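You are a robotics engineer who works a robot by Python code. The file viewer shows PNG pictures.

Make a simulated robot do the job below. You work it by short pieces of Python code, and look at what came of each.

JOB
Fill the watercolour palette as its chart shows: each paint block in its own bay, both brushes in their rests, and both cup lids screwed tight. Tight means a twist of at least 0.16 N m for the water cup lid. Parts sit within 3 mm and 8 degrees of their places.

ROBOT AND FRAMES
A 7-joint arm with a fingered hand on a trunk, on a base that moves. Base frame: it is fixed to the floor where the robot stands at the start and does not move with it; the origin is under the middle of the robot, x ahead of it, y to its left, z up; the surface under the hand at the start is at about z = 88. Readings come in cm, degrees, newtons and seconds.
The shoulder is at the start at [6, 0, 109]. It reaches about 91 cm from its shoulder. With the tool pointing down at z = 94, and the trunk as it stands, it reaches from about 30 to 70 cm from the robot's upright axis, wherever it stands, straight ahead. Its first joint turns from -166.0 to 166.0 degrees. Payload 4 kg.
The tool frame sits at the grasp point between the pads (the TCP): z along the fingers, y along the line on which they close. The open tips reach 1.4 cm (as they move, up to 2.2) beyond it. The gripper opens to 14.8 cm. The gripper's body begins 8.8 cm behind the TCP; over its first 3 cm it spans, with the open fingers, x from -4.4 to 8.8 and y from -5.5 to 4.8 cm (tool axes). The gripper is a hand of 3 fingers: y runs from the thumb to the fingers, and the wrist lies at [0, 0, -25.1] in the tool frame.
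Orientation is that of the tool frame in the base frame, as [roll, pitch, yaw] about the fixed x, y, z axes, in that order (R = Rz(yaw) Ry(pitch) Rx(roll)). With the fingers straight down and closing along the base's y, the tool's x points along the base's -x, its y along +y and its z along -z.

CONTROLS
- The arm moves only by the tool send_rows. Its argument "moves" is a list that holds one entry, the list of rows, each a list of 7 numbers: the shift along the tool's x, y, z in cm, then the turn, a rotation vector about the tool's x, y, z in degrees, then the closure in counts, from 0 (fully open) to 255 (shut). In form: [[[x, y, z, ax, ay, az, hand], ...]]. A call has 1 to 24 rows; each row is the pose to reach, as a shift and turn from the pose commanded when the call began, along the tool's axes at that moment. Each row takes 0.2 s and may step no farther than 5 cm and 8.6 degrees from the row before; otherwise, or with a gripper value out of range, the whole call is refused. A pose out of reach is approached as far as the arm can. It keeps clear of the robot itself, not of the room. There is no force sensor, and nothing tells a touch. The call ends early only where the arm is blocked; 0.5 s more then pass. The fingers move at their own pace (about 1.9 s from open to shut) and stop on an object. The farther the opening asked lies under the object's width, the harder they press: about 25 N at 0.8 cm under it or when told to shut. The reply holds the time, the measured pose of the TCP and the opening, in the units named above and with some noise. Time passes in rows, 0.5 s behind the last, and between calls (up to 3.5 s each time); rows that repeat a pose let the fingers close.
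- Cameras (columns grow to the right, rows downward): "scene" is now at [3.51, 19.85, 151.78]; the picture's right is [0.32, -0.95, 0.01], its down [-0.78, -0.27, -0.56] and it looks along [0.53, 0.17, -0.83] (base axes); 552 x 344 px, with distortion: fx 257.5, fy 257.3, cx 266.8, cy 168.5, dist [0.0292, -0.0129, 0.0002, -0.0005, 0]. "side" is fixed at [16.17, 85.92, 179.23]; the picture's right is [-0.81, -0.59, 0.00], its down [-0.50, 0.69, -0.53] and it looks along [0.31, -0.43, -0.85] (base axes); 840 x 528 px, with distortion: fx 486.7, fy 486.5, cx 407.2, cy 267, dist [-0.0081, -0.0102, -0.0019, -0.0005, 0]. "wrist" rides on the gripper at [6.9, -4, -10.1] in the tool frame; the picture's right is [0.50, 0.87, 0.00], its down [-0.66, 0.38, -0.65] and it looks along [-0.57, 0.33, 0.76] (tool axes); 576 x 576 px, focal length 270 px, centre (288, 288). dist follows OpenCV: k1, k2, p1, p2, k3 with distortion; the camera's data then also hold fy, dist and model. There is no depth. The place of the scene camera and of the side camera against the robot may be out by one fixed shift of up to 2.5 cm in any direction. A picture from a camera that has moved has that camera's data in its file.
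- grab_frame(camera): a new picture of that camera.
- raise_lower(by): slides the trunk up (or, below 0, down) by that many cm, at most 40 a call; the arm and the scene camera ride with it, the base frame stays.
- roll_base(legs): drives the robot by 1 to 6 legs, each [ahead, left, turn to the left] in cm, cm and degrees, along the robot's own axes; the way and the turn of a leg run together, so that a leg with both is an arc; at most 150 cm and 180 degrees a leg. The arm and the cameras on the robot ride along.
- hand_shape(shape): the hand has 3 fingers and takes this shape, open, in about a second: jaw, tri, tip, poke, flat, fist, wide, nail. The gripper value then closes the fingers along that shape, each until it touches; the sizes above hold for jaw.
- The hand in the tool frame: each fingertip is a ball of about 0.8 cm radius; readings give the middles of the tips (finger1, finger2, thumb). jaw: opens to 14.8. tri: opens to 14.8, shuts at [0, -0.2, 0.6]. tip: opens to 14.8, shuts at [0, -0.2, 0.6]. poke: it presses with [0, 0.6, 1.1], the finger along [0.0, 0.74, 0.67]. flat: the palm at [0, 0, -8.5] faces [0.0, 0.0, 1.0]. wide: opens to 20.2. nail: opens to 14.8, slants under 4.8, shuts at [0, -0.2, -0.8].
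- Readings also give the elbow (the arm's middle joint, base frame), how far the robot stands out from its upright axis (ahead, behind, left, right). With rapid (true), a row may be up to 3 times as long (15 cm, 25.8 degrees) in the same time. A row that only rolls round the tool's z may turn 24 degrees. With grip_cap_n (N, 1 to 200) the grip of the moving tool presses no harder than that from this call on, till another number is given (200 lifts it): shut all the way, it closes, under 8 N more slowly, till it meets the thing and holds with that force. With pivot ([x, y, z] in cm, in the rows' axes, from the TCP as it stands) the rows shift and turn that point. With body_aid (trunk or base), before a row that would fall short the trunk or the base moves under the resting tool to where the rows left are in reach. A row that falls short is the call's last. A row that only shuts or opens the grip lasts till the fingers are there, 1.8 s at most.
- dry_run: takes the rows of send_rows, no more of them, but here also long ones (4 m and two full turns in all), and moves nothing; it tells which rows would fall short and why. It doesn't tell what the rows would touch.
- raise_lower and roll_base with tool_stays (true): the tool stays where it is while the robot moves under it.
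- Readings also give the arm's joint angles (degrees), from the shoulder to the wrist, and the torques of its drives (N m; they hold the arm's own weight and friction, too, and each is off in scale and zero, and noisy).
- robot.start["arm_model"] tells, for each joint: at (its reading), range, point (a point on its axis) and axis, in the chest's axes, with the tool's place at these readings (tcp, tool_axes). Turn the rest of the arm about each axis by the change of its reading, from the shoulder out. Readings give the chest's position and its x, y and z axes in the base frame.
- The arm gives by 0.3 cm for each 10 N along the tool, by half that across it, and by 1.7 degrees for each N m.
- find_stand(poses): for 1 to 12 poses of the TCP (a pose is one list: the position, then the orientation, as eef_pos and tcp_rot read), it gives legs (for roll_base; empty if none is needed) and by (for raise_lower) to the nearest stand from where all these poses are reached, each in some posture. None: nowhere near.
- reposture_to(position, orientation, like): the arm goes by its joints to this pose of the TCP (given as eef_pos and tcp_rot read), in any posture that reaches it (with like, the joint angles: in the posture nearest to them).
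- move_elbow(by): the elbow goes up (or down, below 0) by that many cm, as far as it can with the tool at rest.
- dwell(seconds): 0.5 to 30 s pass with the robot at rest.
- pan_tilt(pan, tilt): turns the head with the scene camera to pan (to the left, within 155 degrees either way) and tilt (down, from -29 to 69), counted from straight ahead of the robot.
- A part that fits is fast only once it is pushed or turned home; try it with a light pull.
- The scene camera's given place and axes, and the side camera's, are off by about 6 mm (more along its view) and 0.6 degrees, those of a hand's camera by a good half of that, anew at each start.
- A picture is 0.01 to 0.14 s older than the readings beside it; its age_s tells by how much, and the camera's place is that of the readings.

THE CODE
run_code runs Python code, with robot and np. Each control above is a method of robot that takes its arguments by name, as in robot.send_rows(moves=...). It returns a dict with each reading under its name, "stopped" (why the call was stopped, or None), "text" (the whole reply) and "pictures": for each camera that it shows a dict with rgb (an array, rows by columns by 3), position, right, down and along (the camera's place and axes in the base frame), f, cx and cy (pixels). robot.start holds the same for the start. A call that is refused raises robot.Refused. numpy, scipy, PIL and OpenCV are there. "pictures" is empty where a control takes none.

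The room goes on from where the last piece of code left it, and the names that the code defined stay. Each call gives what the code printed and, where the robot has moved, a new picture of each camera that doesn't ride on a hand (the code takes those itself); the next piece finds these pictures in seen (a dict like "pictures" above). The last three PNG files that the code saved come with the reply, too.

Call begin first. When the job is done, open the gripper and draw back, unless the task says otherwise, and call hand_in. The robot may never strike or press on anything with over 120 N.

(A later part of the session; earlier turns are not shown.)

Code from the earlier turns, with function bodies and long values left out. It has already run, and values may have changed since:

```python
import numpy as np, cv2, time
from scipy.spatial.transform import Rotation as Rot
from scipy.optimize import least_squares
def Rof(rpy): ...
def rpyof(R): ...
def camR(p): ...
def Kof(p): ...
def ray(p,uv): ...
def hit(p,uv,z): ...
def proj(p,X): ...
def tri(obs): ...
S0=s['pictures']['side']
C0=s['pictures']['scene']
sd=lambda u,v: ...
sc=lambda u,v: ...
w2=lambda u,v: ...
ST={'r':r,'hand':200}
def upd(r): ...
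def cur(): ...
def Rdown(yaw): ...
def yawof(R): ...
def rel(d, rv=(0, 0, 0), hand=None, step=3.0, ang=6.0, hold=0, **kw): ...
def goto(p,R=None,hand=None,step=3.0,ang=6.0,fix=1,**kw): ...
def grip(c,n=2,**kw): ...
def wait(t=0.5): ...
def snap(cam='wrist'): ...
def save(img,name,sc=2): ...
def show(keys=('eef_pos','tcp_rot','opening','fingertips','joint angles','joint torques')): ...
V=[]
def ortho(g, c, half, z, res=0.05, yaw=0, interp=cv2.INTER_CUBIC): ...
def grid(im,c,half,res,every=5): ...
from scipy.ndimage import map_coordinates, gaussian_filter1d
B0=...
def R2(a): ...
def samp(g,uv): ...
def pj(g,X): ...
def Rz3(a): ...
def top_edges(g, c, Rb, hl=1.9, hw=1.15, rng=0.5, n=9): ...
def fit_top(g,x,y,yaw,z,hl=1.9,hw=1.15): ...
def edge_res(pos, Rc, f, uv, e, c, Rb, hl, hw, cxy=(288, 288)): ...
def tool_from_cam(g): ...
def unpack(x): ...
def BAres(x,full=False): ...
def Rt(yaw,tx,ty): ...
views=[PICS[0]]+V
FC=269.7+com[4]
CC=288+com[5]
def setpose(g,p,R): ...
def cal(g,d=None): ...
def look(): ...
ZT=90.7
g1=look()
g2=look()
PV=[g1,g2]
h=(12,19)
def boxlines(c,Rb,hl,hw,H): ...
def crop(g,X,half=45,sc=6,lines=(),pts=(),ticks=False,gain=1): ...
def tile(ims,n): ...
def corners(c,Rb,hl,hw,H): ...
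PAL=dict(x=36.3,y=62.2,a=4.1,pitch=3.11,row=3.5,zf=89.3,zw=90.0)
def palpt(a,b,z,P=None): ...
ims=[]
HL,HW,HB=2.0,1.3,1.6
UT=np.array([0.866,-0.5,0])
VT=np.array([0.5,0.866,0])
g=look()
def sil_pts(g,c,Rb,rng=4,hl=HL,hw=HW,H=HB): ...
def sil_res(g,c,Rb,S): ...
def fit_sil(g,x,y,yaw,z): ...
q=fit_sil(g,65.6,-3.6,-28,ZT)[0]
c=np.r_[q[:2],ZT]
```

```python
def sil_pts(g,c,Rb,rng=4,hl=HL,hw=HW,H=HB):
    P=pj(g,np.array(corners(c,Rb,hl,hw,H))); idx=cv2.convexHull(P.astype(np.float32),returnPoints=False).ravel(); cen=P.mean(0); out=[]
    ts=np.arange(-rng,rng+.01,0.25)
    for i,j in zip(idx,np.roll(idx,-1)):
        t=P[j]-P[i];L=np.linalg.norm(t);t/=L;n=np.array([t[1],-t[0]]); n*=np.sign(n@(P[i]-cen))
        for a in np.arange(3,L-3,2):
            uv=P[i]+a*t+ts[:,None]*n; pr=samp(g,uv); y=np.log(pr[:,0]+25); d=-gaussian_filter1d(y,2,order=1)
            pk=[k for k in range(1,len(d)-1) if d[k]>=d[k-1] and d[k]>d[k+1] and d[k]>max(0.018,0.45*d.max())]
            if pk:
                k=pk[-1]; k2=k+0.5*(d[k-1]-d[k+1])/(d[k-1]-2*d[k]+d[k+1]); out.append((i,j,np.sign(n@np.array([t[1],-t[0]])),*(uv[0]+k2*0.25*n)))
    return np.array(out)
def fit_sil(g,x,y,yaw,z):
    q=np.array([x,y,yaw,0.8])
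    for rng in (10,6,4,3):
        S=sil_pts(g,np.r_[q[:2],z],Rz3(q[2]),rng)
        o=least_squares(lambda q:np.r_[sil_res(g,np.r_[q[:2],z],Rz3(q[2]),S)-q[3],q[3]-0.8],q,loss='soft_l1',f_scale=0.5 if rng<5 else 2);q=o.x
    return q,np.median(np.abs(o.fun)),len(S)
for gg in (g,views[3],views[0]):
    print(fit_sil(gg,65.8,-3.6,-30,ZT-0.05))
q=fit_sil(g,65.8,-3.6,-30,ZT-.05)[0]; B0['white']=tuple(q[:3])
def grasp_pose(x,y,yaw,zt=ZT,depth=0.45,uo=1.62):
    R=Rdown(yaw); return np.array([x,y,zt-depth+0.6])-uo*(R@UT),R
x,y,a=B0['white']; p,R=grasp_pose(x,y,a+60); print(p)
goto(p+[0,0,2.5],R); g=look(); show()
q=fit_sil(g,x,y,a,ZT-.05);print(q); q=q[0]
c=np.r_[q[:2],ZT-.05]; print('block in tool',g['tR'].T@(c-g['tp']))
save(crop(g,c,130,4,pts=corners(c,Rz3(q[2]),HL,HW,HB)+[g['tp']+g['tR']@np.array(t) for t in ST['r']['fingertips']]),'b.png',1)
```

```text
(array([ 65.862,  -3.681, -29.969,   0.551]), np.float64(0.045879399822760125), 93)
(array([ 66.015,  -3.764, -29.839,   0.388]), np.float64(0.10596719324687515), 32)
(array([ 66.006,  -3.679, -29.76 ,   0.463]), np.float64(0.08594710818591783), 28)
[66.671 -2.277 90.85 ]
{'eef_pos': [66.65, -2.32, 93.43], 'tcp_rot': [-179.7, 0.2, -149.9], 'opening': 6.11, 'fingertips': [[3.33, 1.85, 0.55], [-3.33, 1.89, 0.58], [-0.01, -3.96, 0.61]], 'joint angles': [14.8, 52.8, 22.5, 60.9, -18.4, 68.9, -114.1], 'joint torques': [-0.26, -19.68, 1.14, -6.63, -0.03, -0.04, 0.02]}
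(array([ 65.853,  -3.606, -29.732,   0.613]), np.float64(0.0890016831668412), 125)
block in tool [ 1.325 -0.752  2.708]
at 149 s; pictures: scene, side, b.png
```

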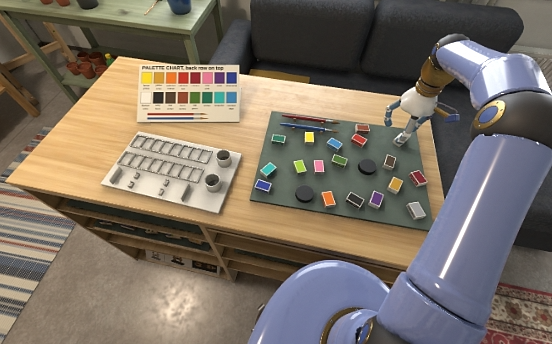

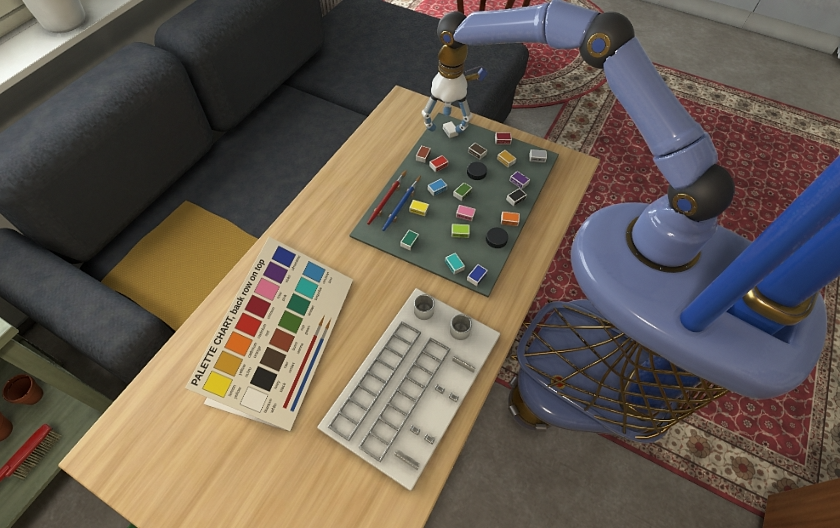

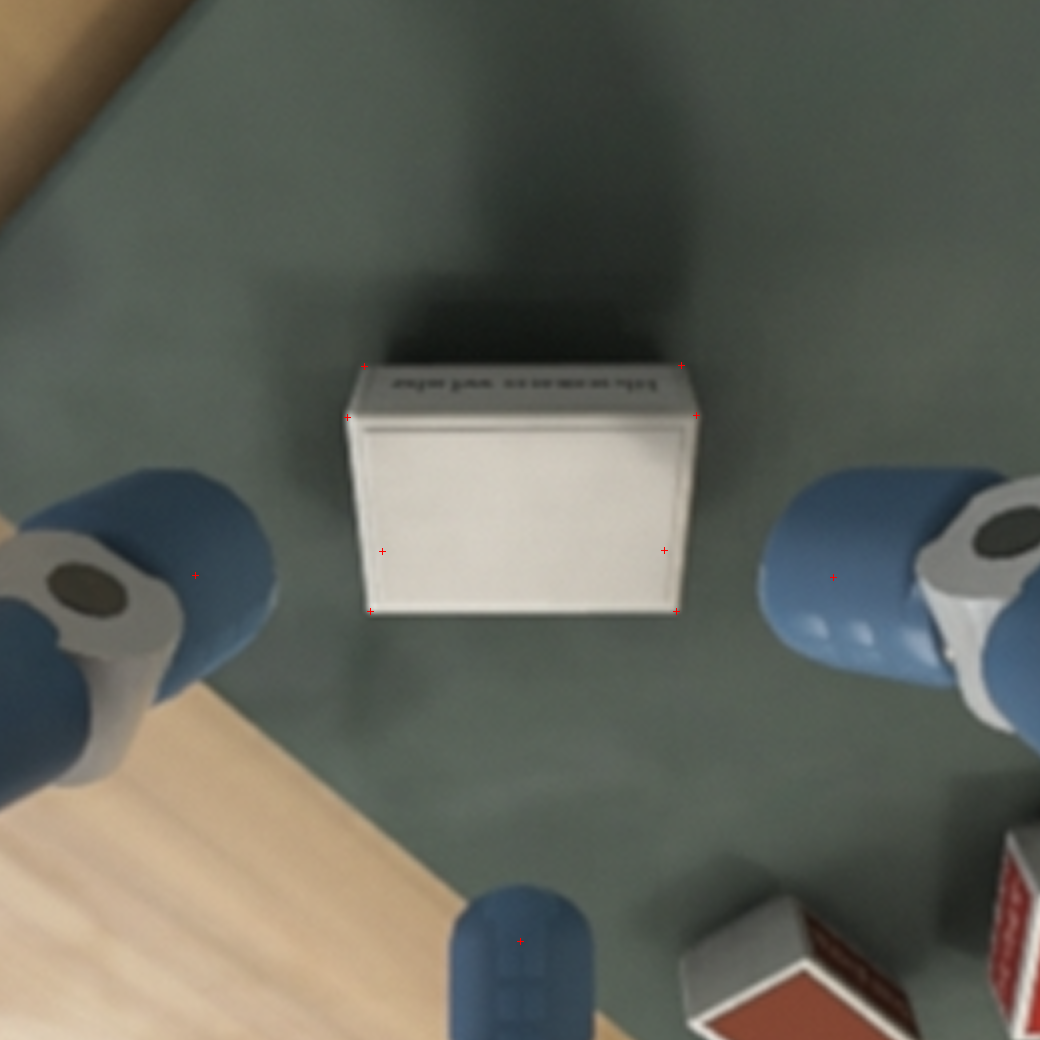

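```python
x,y,a=q[:3]; p,R=grasp_pose(x,y,a+60)
goto(p,R,step=0.8); show()
ims=[]
def handcrop(g,sc=3,half=110,**kw): return crop(g,(289,245),half,sc,**kw)
g=look(); ims.append(handcrop(g))
for cc in (165,175,185):
    grip(cc); g=look(); show(('eef_pos','opening','fingertips')); ims.append(handcrop(g))
save(tile(ims,2),'a.png',1)
```

```text
{'eef_pos': [66.66, -2.21, 91.0], 'tcp_rot': [-179.7, -0.2, -149.6], 'opening': 6.11, 'fingertips': [[3.33, 1.85, 0.55], [-3.33, 1.89, 0.58], [-0.01, -3.96, 0.61]], 'joint angles': [14.4, 54.5, 22.1, 62.1, -19.0, 66.2, -113.8], 'joint torques': [-0.77, -19.57, 1.46, -6.68, -0.07, 0.01, 0.09]}
{'eef_pos': [66.66, -2.19, 90.99], 'opening': 5.12, 'fingertips': [[3.03, 1.65, 0.59], [-2.88, 1.73, 0.66], [0.04, -3.38, 0.52]]}
{'eef_pos': [66.66, -2.19, 91.0], 'opening': 4.64, 'fingertips': [[2.71, 1.57, 0.65], [-2.7, 1.58, 0.5], [0.05, -3.04, 0.66]]}
{'eef_pos': [66.66, -2.19, 91.0], 'opening': 4.17, 'fingertips': [[2.6, 1.52, 0.63], [-2.26, 1.16, 0.52], [0.03, -3.02, 0.6]]}
at 156 s; pictures: scene, side, a.png
```

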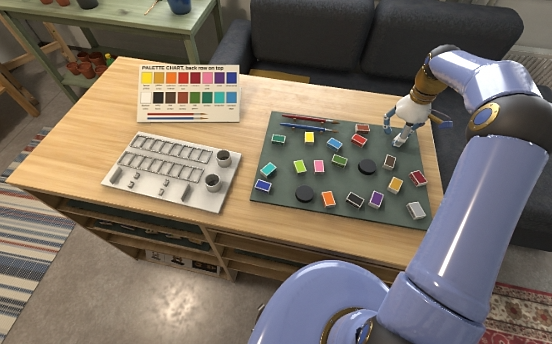

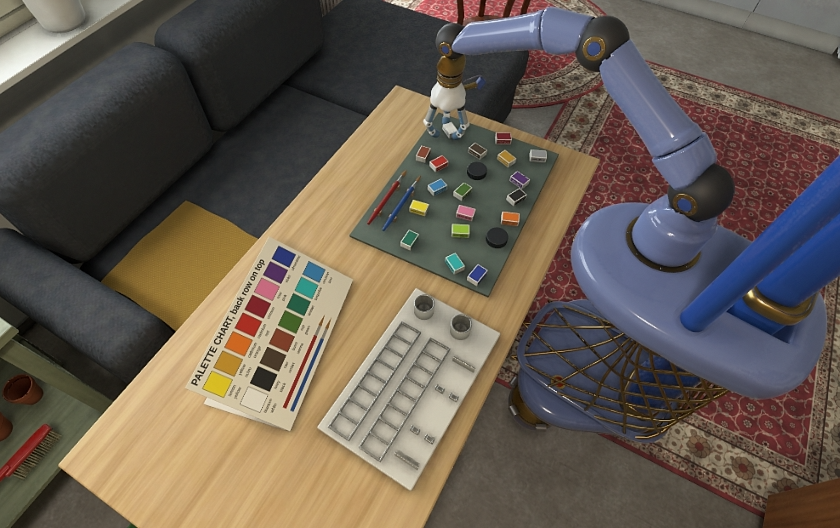

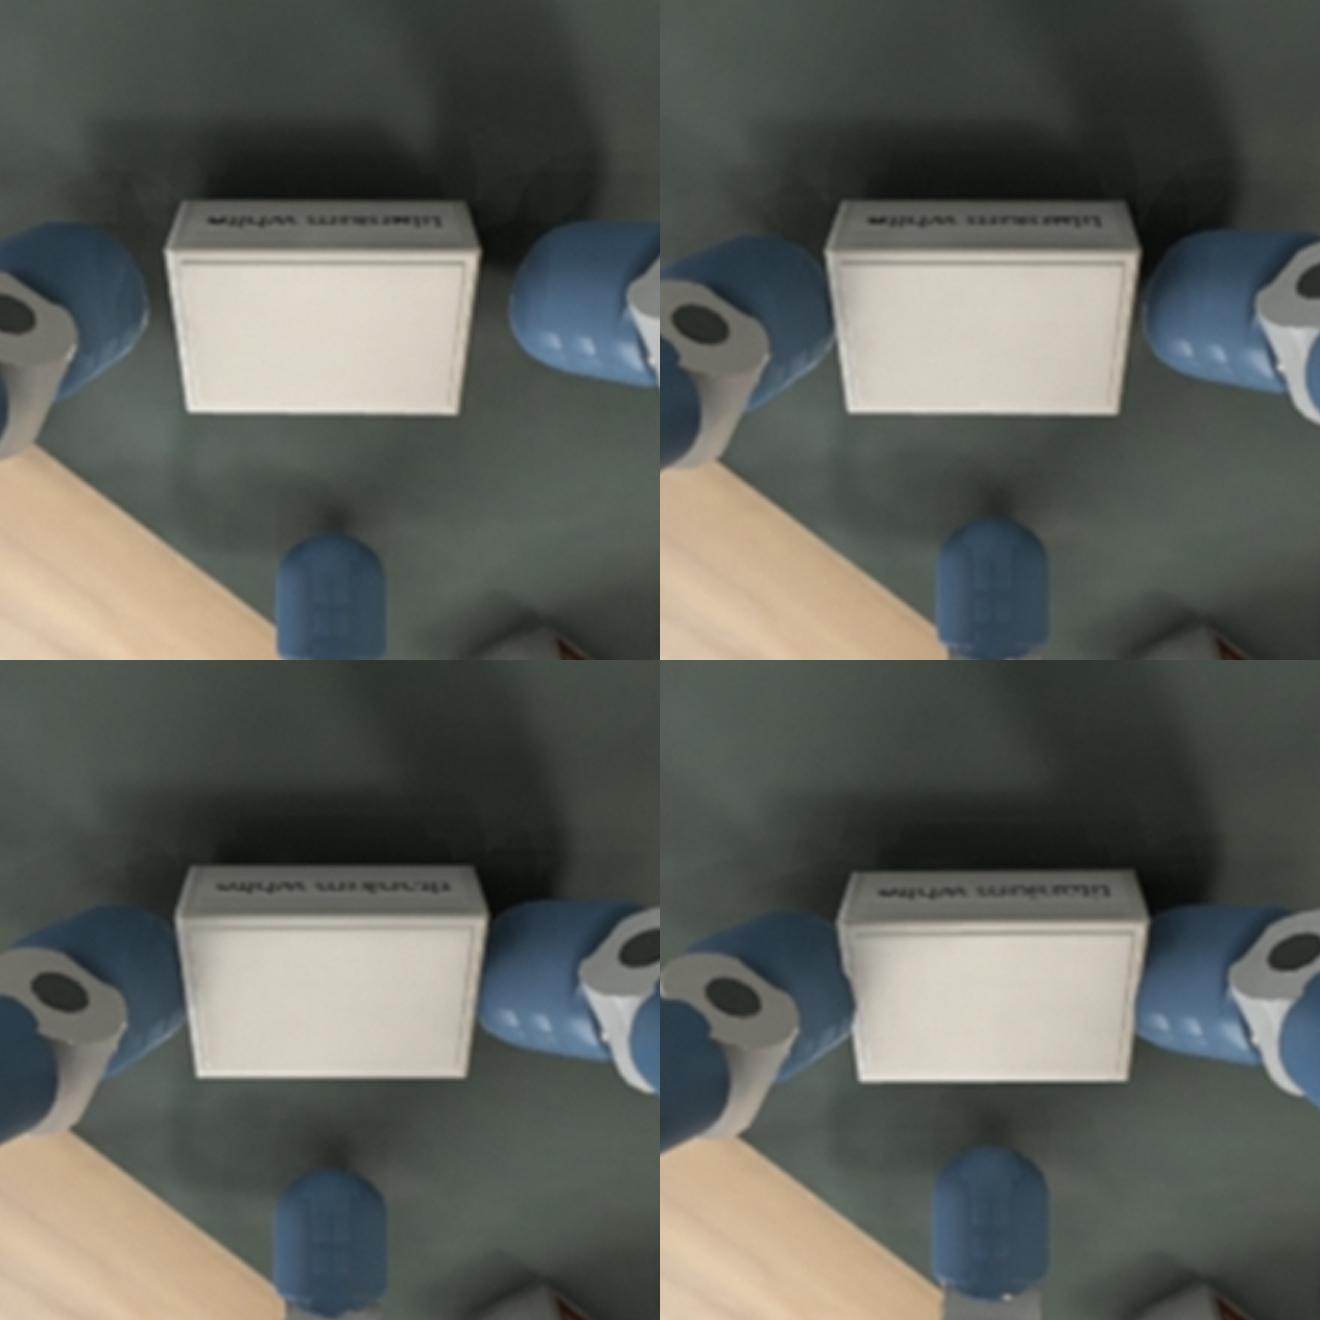

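```python
show()
rel([0,0,-3],step=0.8); g=look(); show(); ims=[handcrop(g)]
rel([0,0,-5],step=2); g=look(); ims.append(handcrop(g))
save(tile(ims,2),'a.png',1)
sdv=snap('side'); save(crop(sdv,g['tp'],40,10),'b.png',1)
```

```text
{'eef_pos': [66.66, -2.19, 91.0], 'tcp_rot': [-179.8, -0.1, -149.6], 'opening': 4.17, 'fingertips': [[2.6, 1.52, 0.63], [-2.26, 1.16, 0.52], [0.03, -3.02, 0.6]], 'joint angles': [14.4, 54.5, 22.1, 62.1, -19.0, 66.3, -113.9], 'joint torques': [-0.22, -19.86, 1.19, -6.68, -0.03, 0.0, 0.01]}
{'eef_pos': [66.46, -2.27, 94.0], 'tcp_rot': [-179.8, -0.1, -149.6], 'opening': 4.18, 'fingertips': [[2.57, 1.56, 0.63], [-2.34, 1.32, 0.52], [0.0, -2.9, 0.61]], 'joint angles': [14.6, 52.4, 22.6, 60.4, -18.4, 70.0, -114.5], 'joint torques': [-0.22, -19.82, 1.14, -6.65, -0.03, -0.03, 0.03]}
at 160 s; pictures: scene, side, a.png, b.png
```

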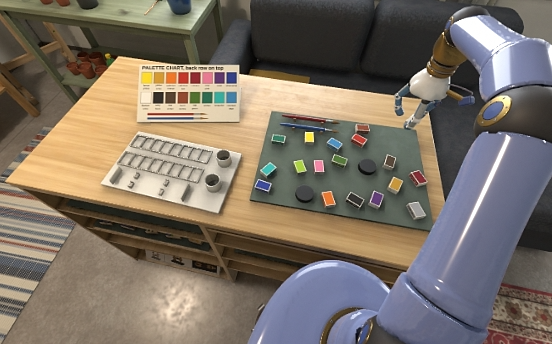

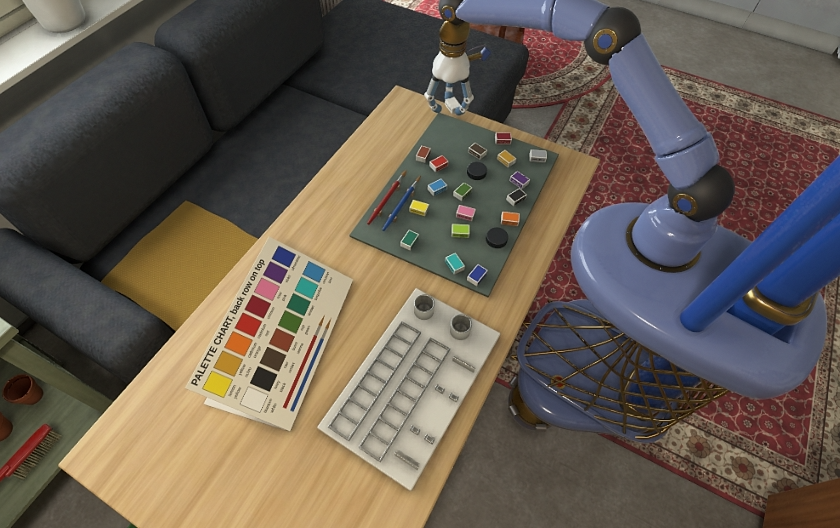

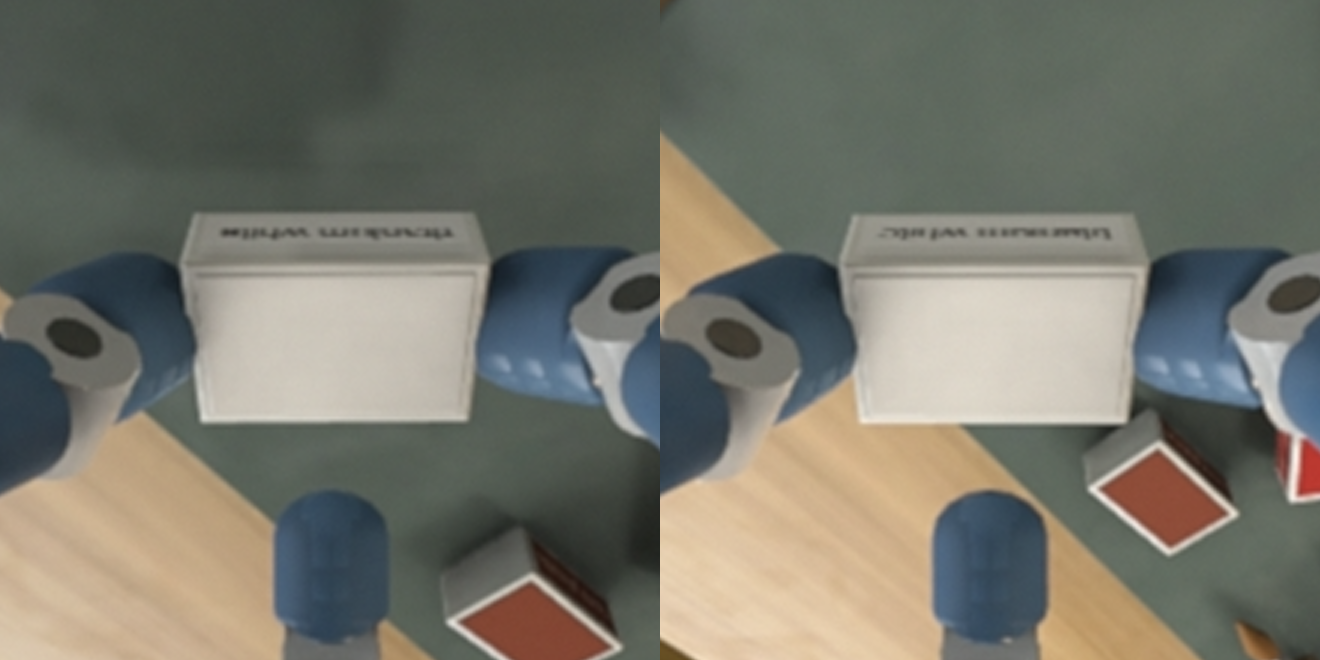

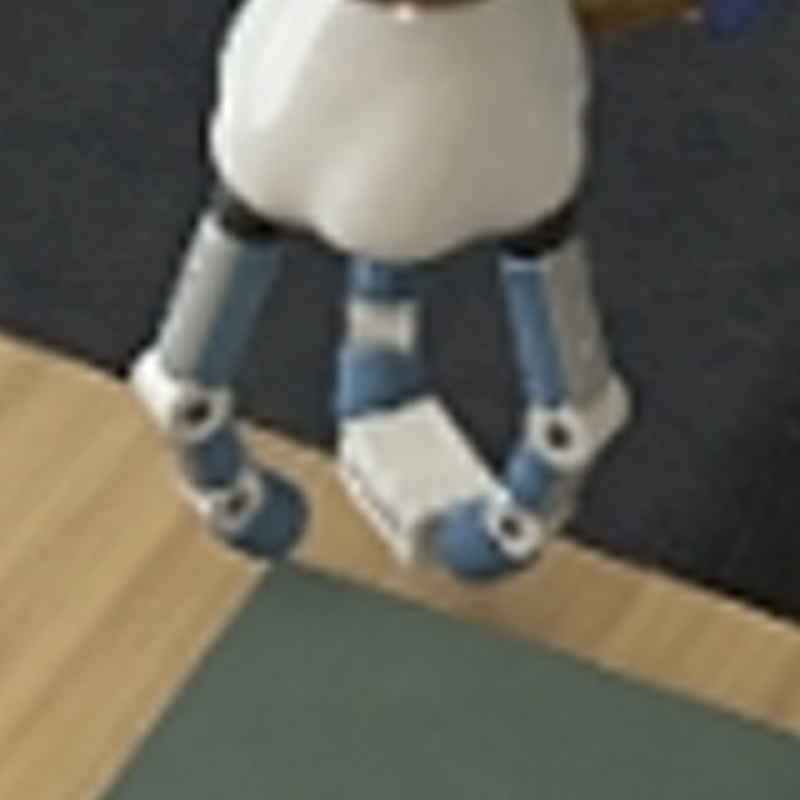

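```python
print('table edge',hit(g1,[(497,0),(386,426)],88.7),hit(V[2],[(60,0),(70,150)],88.7))
for z in (0,10,20,30,40): print(z,hit(S0,[(518,350),(510,400),(527,427)],z).round(1).tolist())
for z in (70,75,80,85,90): print(z,hit(S0,[(572,250),(580,225)],z).round(1).tolist(),hit(C0,[(300,265),(330,261)],z).round(1).tolist(),hit(V[2],[(45,100)],z).round(1).tolist())
for z in (0,10,20): print('floor line of the table',z,hit(C0,[(130,250),(233,292)],z).round(1).tolist())
save(crop(S0,(600,330),140,4,ticks=True),'a.png',1)
save(crop(C0,(270,260),90,6,ticks=True),'b.png',1)
```

```text
table edge [[23.732 29.483 88.7  ]
 [15.479 98.872 88.7  ]] [[26.289 11.318 88.7  ]
 [27.193  1.049 88.7  ]]
0 [[24.5, 0.1, 0.0], [17.1, 19.4, 0.0], [7.2, 24.4, 0.0]]
10 [[24.0, 4.9, 10.0], [17.1, 23.1, 10.0], [7.7, 27.8, 10.0]]
20 [[23.5, 9.7, 20.0], [17.0, 26.8, 20.0], [8.2, 31.3, 20.0]]
30 [[23.1, 14.5, 30.0], [17.0, 30.5, 30.0], [8.7, 34.7, 30.0]]
40 [[22.6, 19.2, 40.0], [16.9, 34.2, 40.0], [9.2, 38.1, 40.0]]
70 [[23.5, -0.5, 70.0], [25.4, -9.6, 70.0]] [[25.7, 15.9, 70.0], [29.9, 7.5, 70.0]] [[14.1, -4.4, 70.0]]
75 [[23.2, 3.4, 75.0], [25.0, -5.3, 75.0]] [[24.3, 16.2, 75.0], [28.2, 8.3, 75.0]] [[17.1, -2.1, 75.0]]
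80 [[22.8, 7.4, 80.0], [24.6, -0.9, 80.0]] [[23.0, 16.4, 80.0], [26.6, 9.0, 80.0]] [[20.1, 0.2, 80.0]]
85 [[22.5, 11.3, 85.0], [24.1, 3.5, 85.0]] [[21.6, 16.7, 85.0], [25.0, 9.8, 85.0]] [[23.1, 2.6, 85.0]]
90 [[22.1, 15.3, 90.0], [23.7, 7.9, 90.0]] [[20.2, 16.9, 90.0], [23.4, 10.5, 90.0]] [[26.1, 4.9, 90.0]]
floor line of the table 0 [[20.8, 107.9, 0.0], [19.6, 42.9, 0.0]]
floor line of the table 10 [[19.7, 102.1, 10.0], [18.5, 41.4, 10.0]]
floor line of the table 20 [[18.5, 96.3, 20.0], [17.4, 39.9, 20.0]]
at 160 s; pictures: a.png, b.png
```

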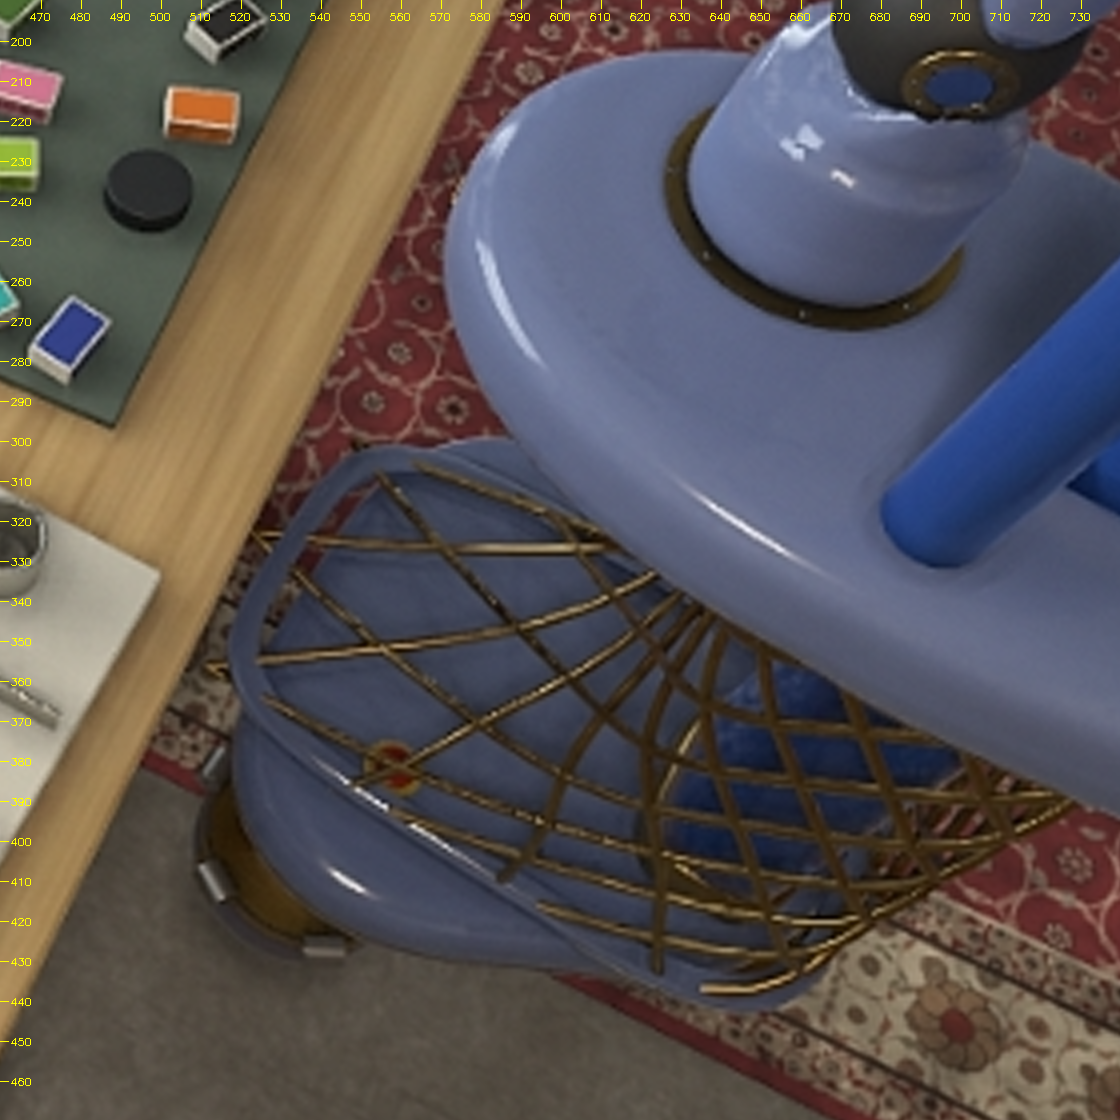

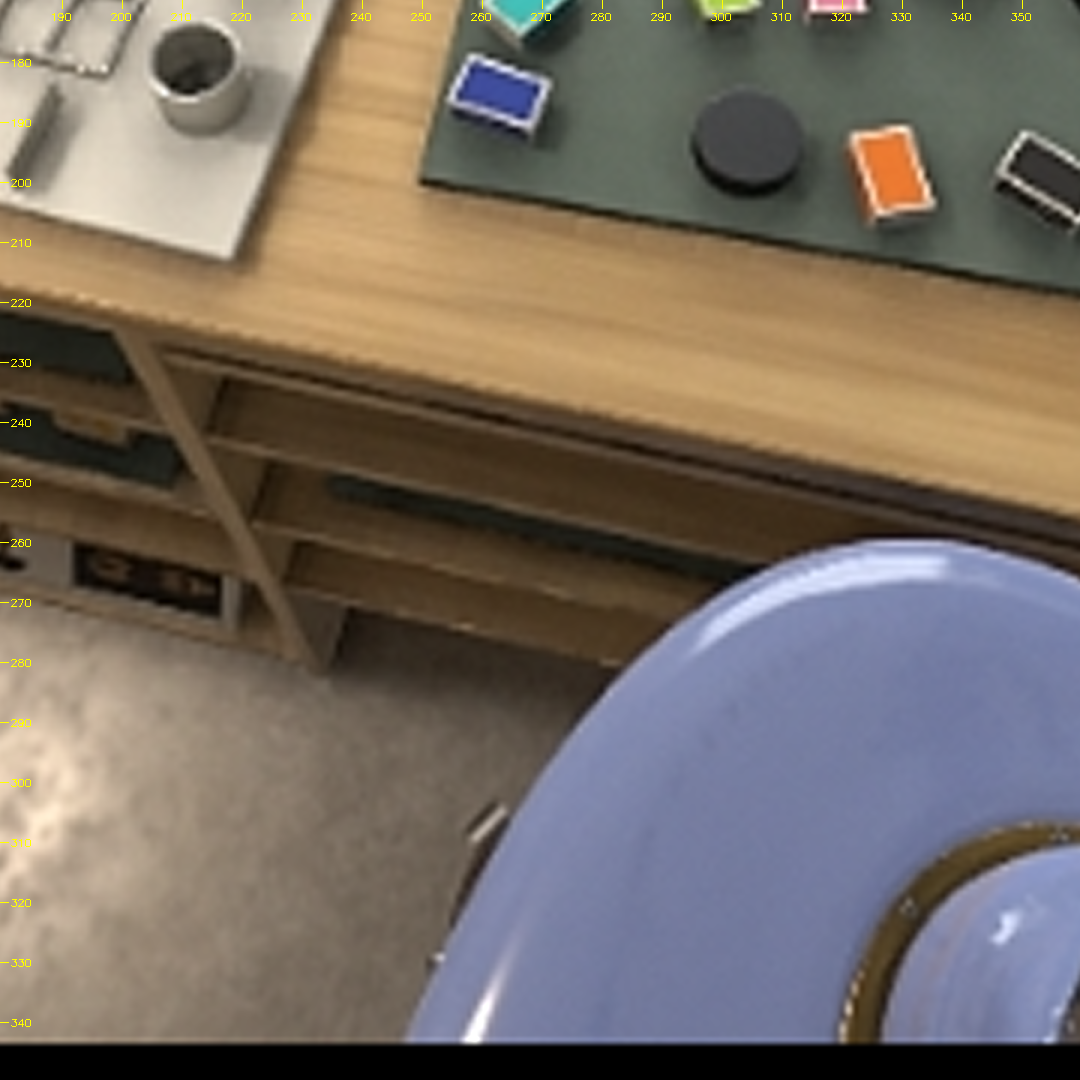

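```python
def toolcam(g):
    h={'rgb':g['rgb']}; return setpose(h,np.zeros(3),np.eye(3))
RBT=np.array([VT,UT,[0,0,-1]]).T   # block axes in the tool frame: long axis, across, up
RBT=Rot.from_matrix(RBT).as_matrix(); print(np.linalg.det(RBT))
def pose6(q): return q[:3],RBT@Rot.from_rotvec(np.radians(q[3:6])).as_matrix()
h=toolcam(g); q=np.r_[UT*1.55+[0,0,0.3],0,0,0]
for rng in (6,4,3):
    S=sil_pts(h,*pose6(q),rng)
    o=least_squares(lambda q:sil_res(h,*pose6(q),S)-0.55,q,loss='cauchy',f_scale=0.3);q=o.x
print(q,q[:3]@UT,q[:3]@VT,np.median(abs(o.fun)))
save(handcrop(h,5,pts=corners(*pose6(q),HL,HW,HB)),'a.png',1)
p,R=grasp_pose(45.5,8.7,-30,depth=0.3)
goto(p+[0,0,7],R); goto(p+[0,0,1.5],R); goto(p+[0,0,0.05],R,step=0.5,fix=0); show()
g=look(); ims=[handcrop(g)]
grip(152); g=look(); ims.append(handcrop(g)); 
rel([0,0,-3],step=1); g=look(); f=fit_sil(g,45.5,8.7,90,ZT-.05); print(f); B0['white']=tuple(f[0][:3])
rel([0,0,-4]); save(tile(ims,2),'b.png',1)
```

```text
0.9999999999999997
[ 1.141 -0.615  0.242  5.876 -1.946  1.   ] 1.2956888773902788 0.037815852259554146 0.07401099514792261
{'eef_pos': [47.22, 8.7, 90.96], 'tcp_rot': [-179.9, -0.2, 149.7], 'opening': 4.29, 'fingertips': [[2.52, 1.6, 0.53], [-2.23, 1.27, 0.46], [0.04, -3.0, 0.58]], 'joint angles': [1.5, 24.8, 13.9, 114.6, -7.9, 41.2, -42.7], 'joint torques': [-0.19, -13.61, -0.1, -5.21, 0.0, -0.04, 0.03]}
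(array([45.808,  8.767, 87.906,  0.628]), np.float64(0.25906068224580353), 119)
at 172 s; pictures: scene, side, a.png, b.png
```

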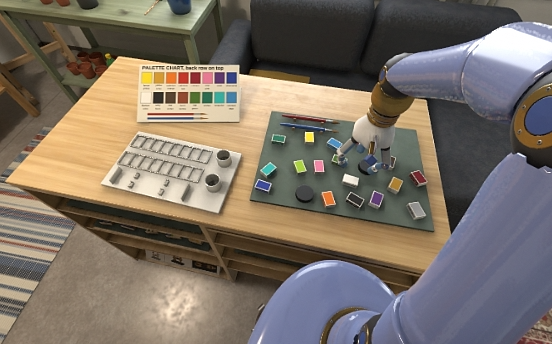

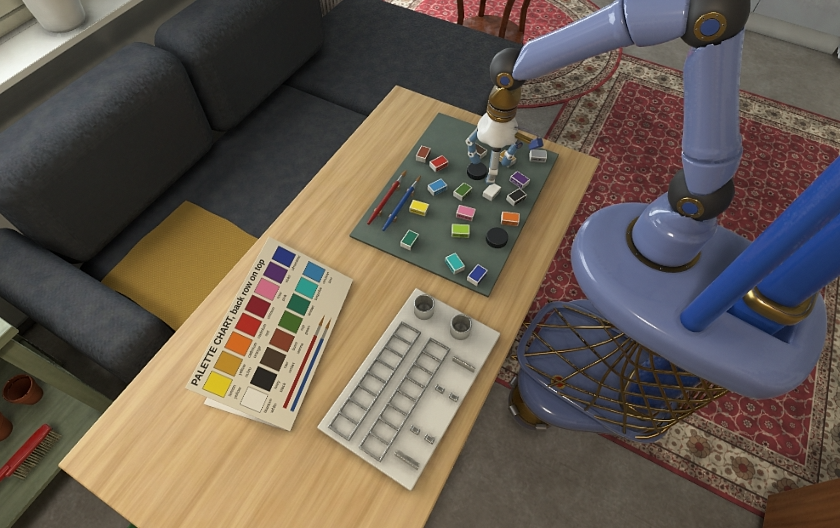

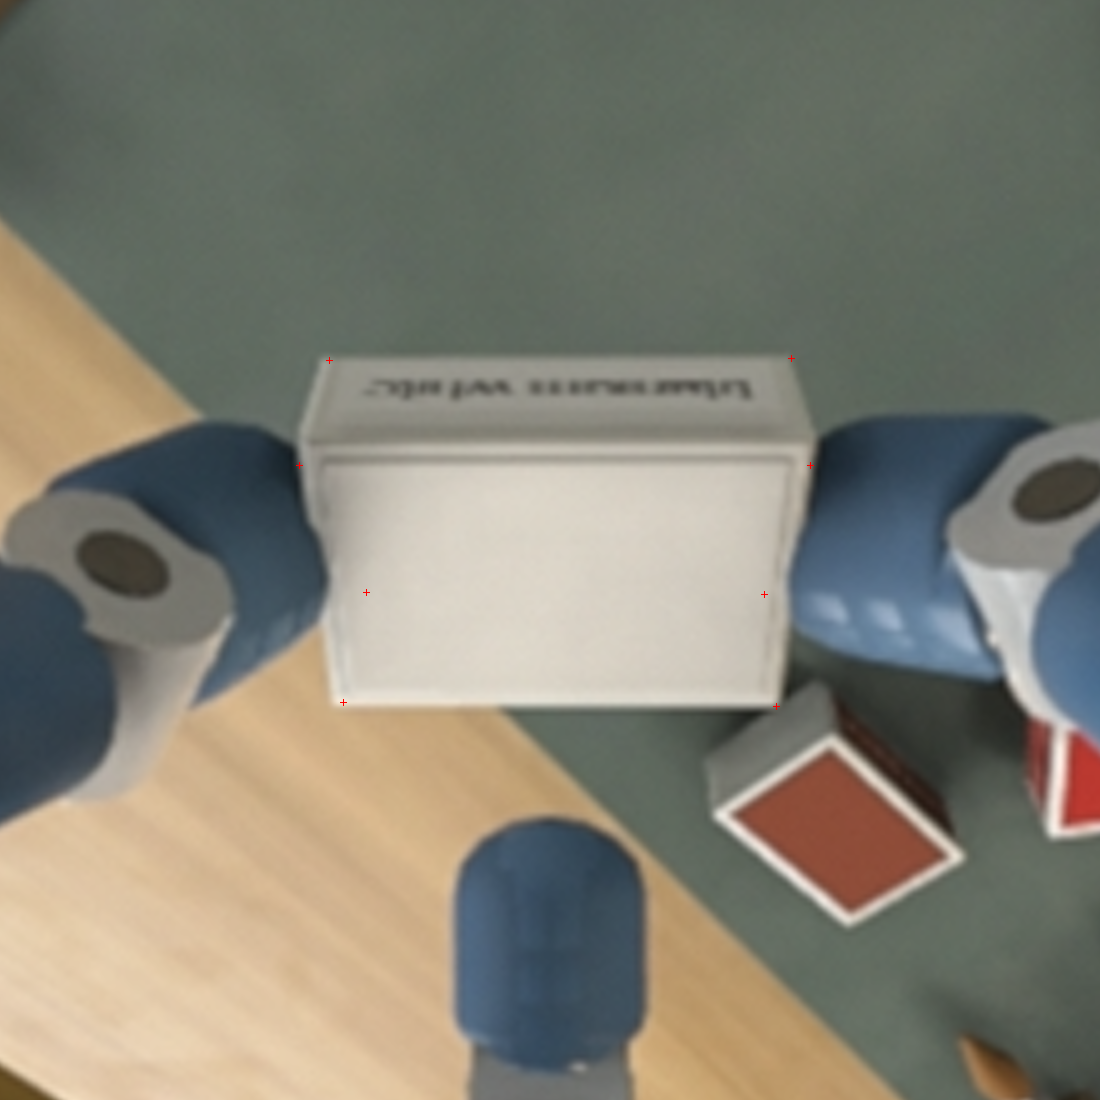

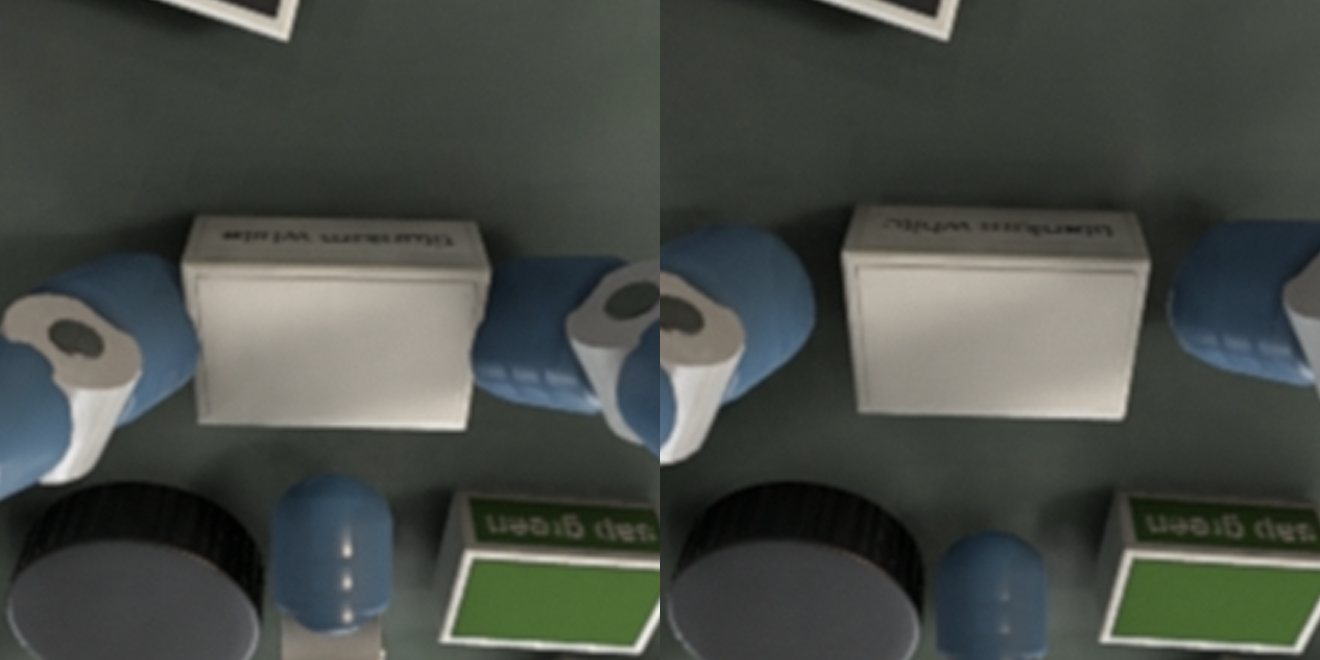

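```python
IL,IW=1.885,1.183
def fit6(h,q,bias=0.88,rngs=(0.45,0.3,0.25),fixrot=False):
    # h: picture with the camera in the tool frame. q: top centre, rotvec (deg) about block axes
    q=np.array(q,float); Rc=camR(h)
    for rng in rngs:
        c,Rb=pose6(q); E,col=top_edges(h,c,Rb,IL-0.04,IW-0.04,rng,n=15)
        e=np.array([a for a,b in E]); uv=np.array([b for a,b in E])
        def res(q):
            return np.r_[edge_res(h['position'],Rc,FC,uv,e,*pose6(q),IL,IW,(CC,CC))-bias, q[4]/10,q[3]/30]
        o=least_squares(res,q,loss='cauchy',f_scale=0.2); q=o.x
    rr=o.fun[:-2]
    return q,dict(n=np.bincount(e[abs(rr)<0.4],minlength=4),rms=np.median(abs(rr)),e=e,uv=uv,col=col)
def fmt(q): return 'u %.3f v %.3f z %.3f | roll %.1f pitch %.1f yaw %.1f'%(q[:3]@UT,q[:3]@VT,q[2],*q[3:6])
def world2q(g,x,y,z,a):
    c=g['tR'].T@(np.array([x,y,z])-g['tp']); best=None
    for aa in (a,a+180):
        rv=np.degrees(Rot.from_matrix(RBT.T@g['tR'].T@Rz3(aa)).as_rotvec())
        if best is None or np.linalg.norm(rv)<np.linalg.norm(best): best=rv
    return np.r_[c,best]
k='sienna'; x,y,a=B0[k]; yaw=a+60; p,R=grasp_pose(x,y,yaw)
goto(p+[0,0,6],R); goto(p+[0,0,2.5],R,fix=0); g=look()
f=fit_top(g,x,y,a,ZT); print(f['q'],f['n']); q0=world2q(g,*f['q'][:2],ZT,f['q'][2]); print(fmt(q0))
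q,i=fit6(toolcam(g),q0); print(fmt(q),i['n'],i['rms'])
tgt=UT*1.6+[0,0,0.2]
rel(q[:3]-tgt,step=0.8); g=look(); show(('eef_pos',)); ims=[handcrop(g)]
q,i=fit6(toolcam(g),np.r_[tgt,0,0,0]); print('down',fmt(q),i['n'],i['rms'])
for cc in (172,182):
    grip(cc); g=look(); ims.append(handcrop(g)); q,i=fit6(toolcam(g),q); print(cc,fmt(q),i['n'],i['rms'],ST['r']['fingertips'])
rel([0,0,-3],step=0.8); g=look(); ims.append(handcrop(g)); q,i=fit6(toolcam(g),q); print('up',fmt(q),i['n'],i['rms'],ST['r']['fingertips'])
for d in ([0,0,-4],[3,0,0],[3,0,0],[0,0,0],[0,0,0]):
    rel(d); g=look(); q,i=fit6(toolcam(g),q); print('mv',fmt(q),i['n'],i['rms'],ST['r']['fingertips'])
save(tile(ims,2),'a.png',1); save(handcrop(toolcam(g),5,pts=corners(*pose6(q),HL,HW,HB)),'b.png',1)
```

```text
[ 66.561   8.106 -75.447   1.834   1.138] 44
u 1.671 v -0.046 z 2.586 | roll 0.1 pitch -0.2 yaw -0.1
u 1.640 v -0.045 z 2.639 | roll -0.5 pitch 0.0 yaw -0.2 [15 19 15 19] 0.02590946801143068
{'eef_pos': [68.19, 8.51, 90.95]}
down u 1.612 v 0.039 z 0.263 | roll -0.5 pitch 0.1 yaw -0.2 [12 19 15 14] 0.032442794051790014
172 u 1.508 v -0.021 z 0.288 | roll -0.4 pitch 0.3 yaw -1.2 [12 19  7 13] 0.04223404321392288 [[2.65, 1.63, 0.6], [-2.54, 1.34, 0.47], [-0.02, -3.14, 0.58]]
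182 u 1.473 v -0.000 z 0.303 | roll -0.6 pitch 0.2 yaw -1.2 [12 19  6 13] 0.04465575947316702 [[2.53, 1.64, 0.59], [-2.35, 1.37, 0.52], [0.0, -2.97, 0.58]]
up u 1.448 v -0.043 z 0.326 | roll -0.8 pitch -0.1 yaw -1.3 [ 4 19  6 13] 0.05749178663034843 [[2.57, 1.44, 0.61], [-2.18, 1.32, 0.54], [0.0, -2.97, 0.58]]
mv u 1.465 v -0.040 z 0.362 | roll -0.5 pitch -1.3 yaw -0.1 [ 3 18  3 14] 0.05119369715405414 [[2.59, 1.49, 0.62], [-2.2, 1.3, 0.51], [0.0, -2.97, 0.58]]
mv u 1.493 v -0.020 z 0.316 | roll -0.3 pitch 0.0 yaw -0.7 [ 6 19  6 13] 0.044858881862719135 [[2.62, 1.47, 0.51], [-2.33, 1.3, 0.52], [0.06, -3.13, 0.55]]
mv u 1.337 v -0.038 z 0.364 | roll -2.1 pitch -0.3 yaw -2.7 [ 1 12  4  9] 0.040325889080620736 [[2.4, 1.65, 0.47], [-1.96, 1.11, 0.34], [0.03, -3.04, 0.58]]
mv u 1.406 v -0.021 z 0.344 | roll -1.3 pitch 0.3 yaw -1.6 [ 2 11  4 13] 0.056700343307655 [[2.49, 1.49, 0.55], [-2.01, 1.23, 0.43], [0.03, -3.04, 0.58]]
mv u 1.447 v -0.015 z 0.346 | roll -0.8 pitch -0.2 yaw -0.6 [ 3  2  3 13] 0.0376532477354502 [[2.49, 1.49, 0.55], [-2.13, 1.15, 0.39], [0.03, -3.04, 0.58]]
at 190 s; pictures: scene, side, a.png, b.png
```

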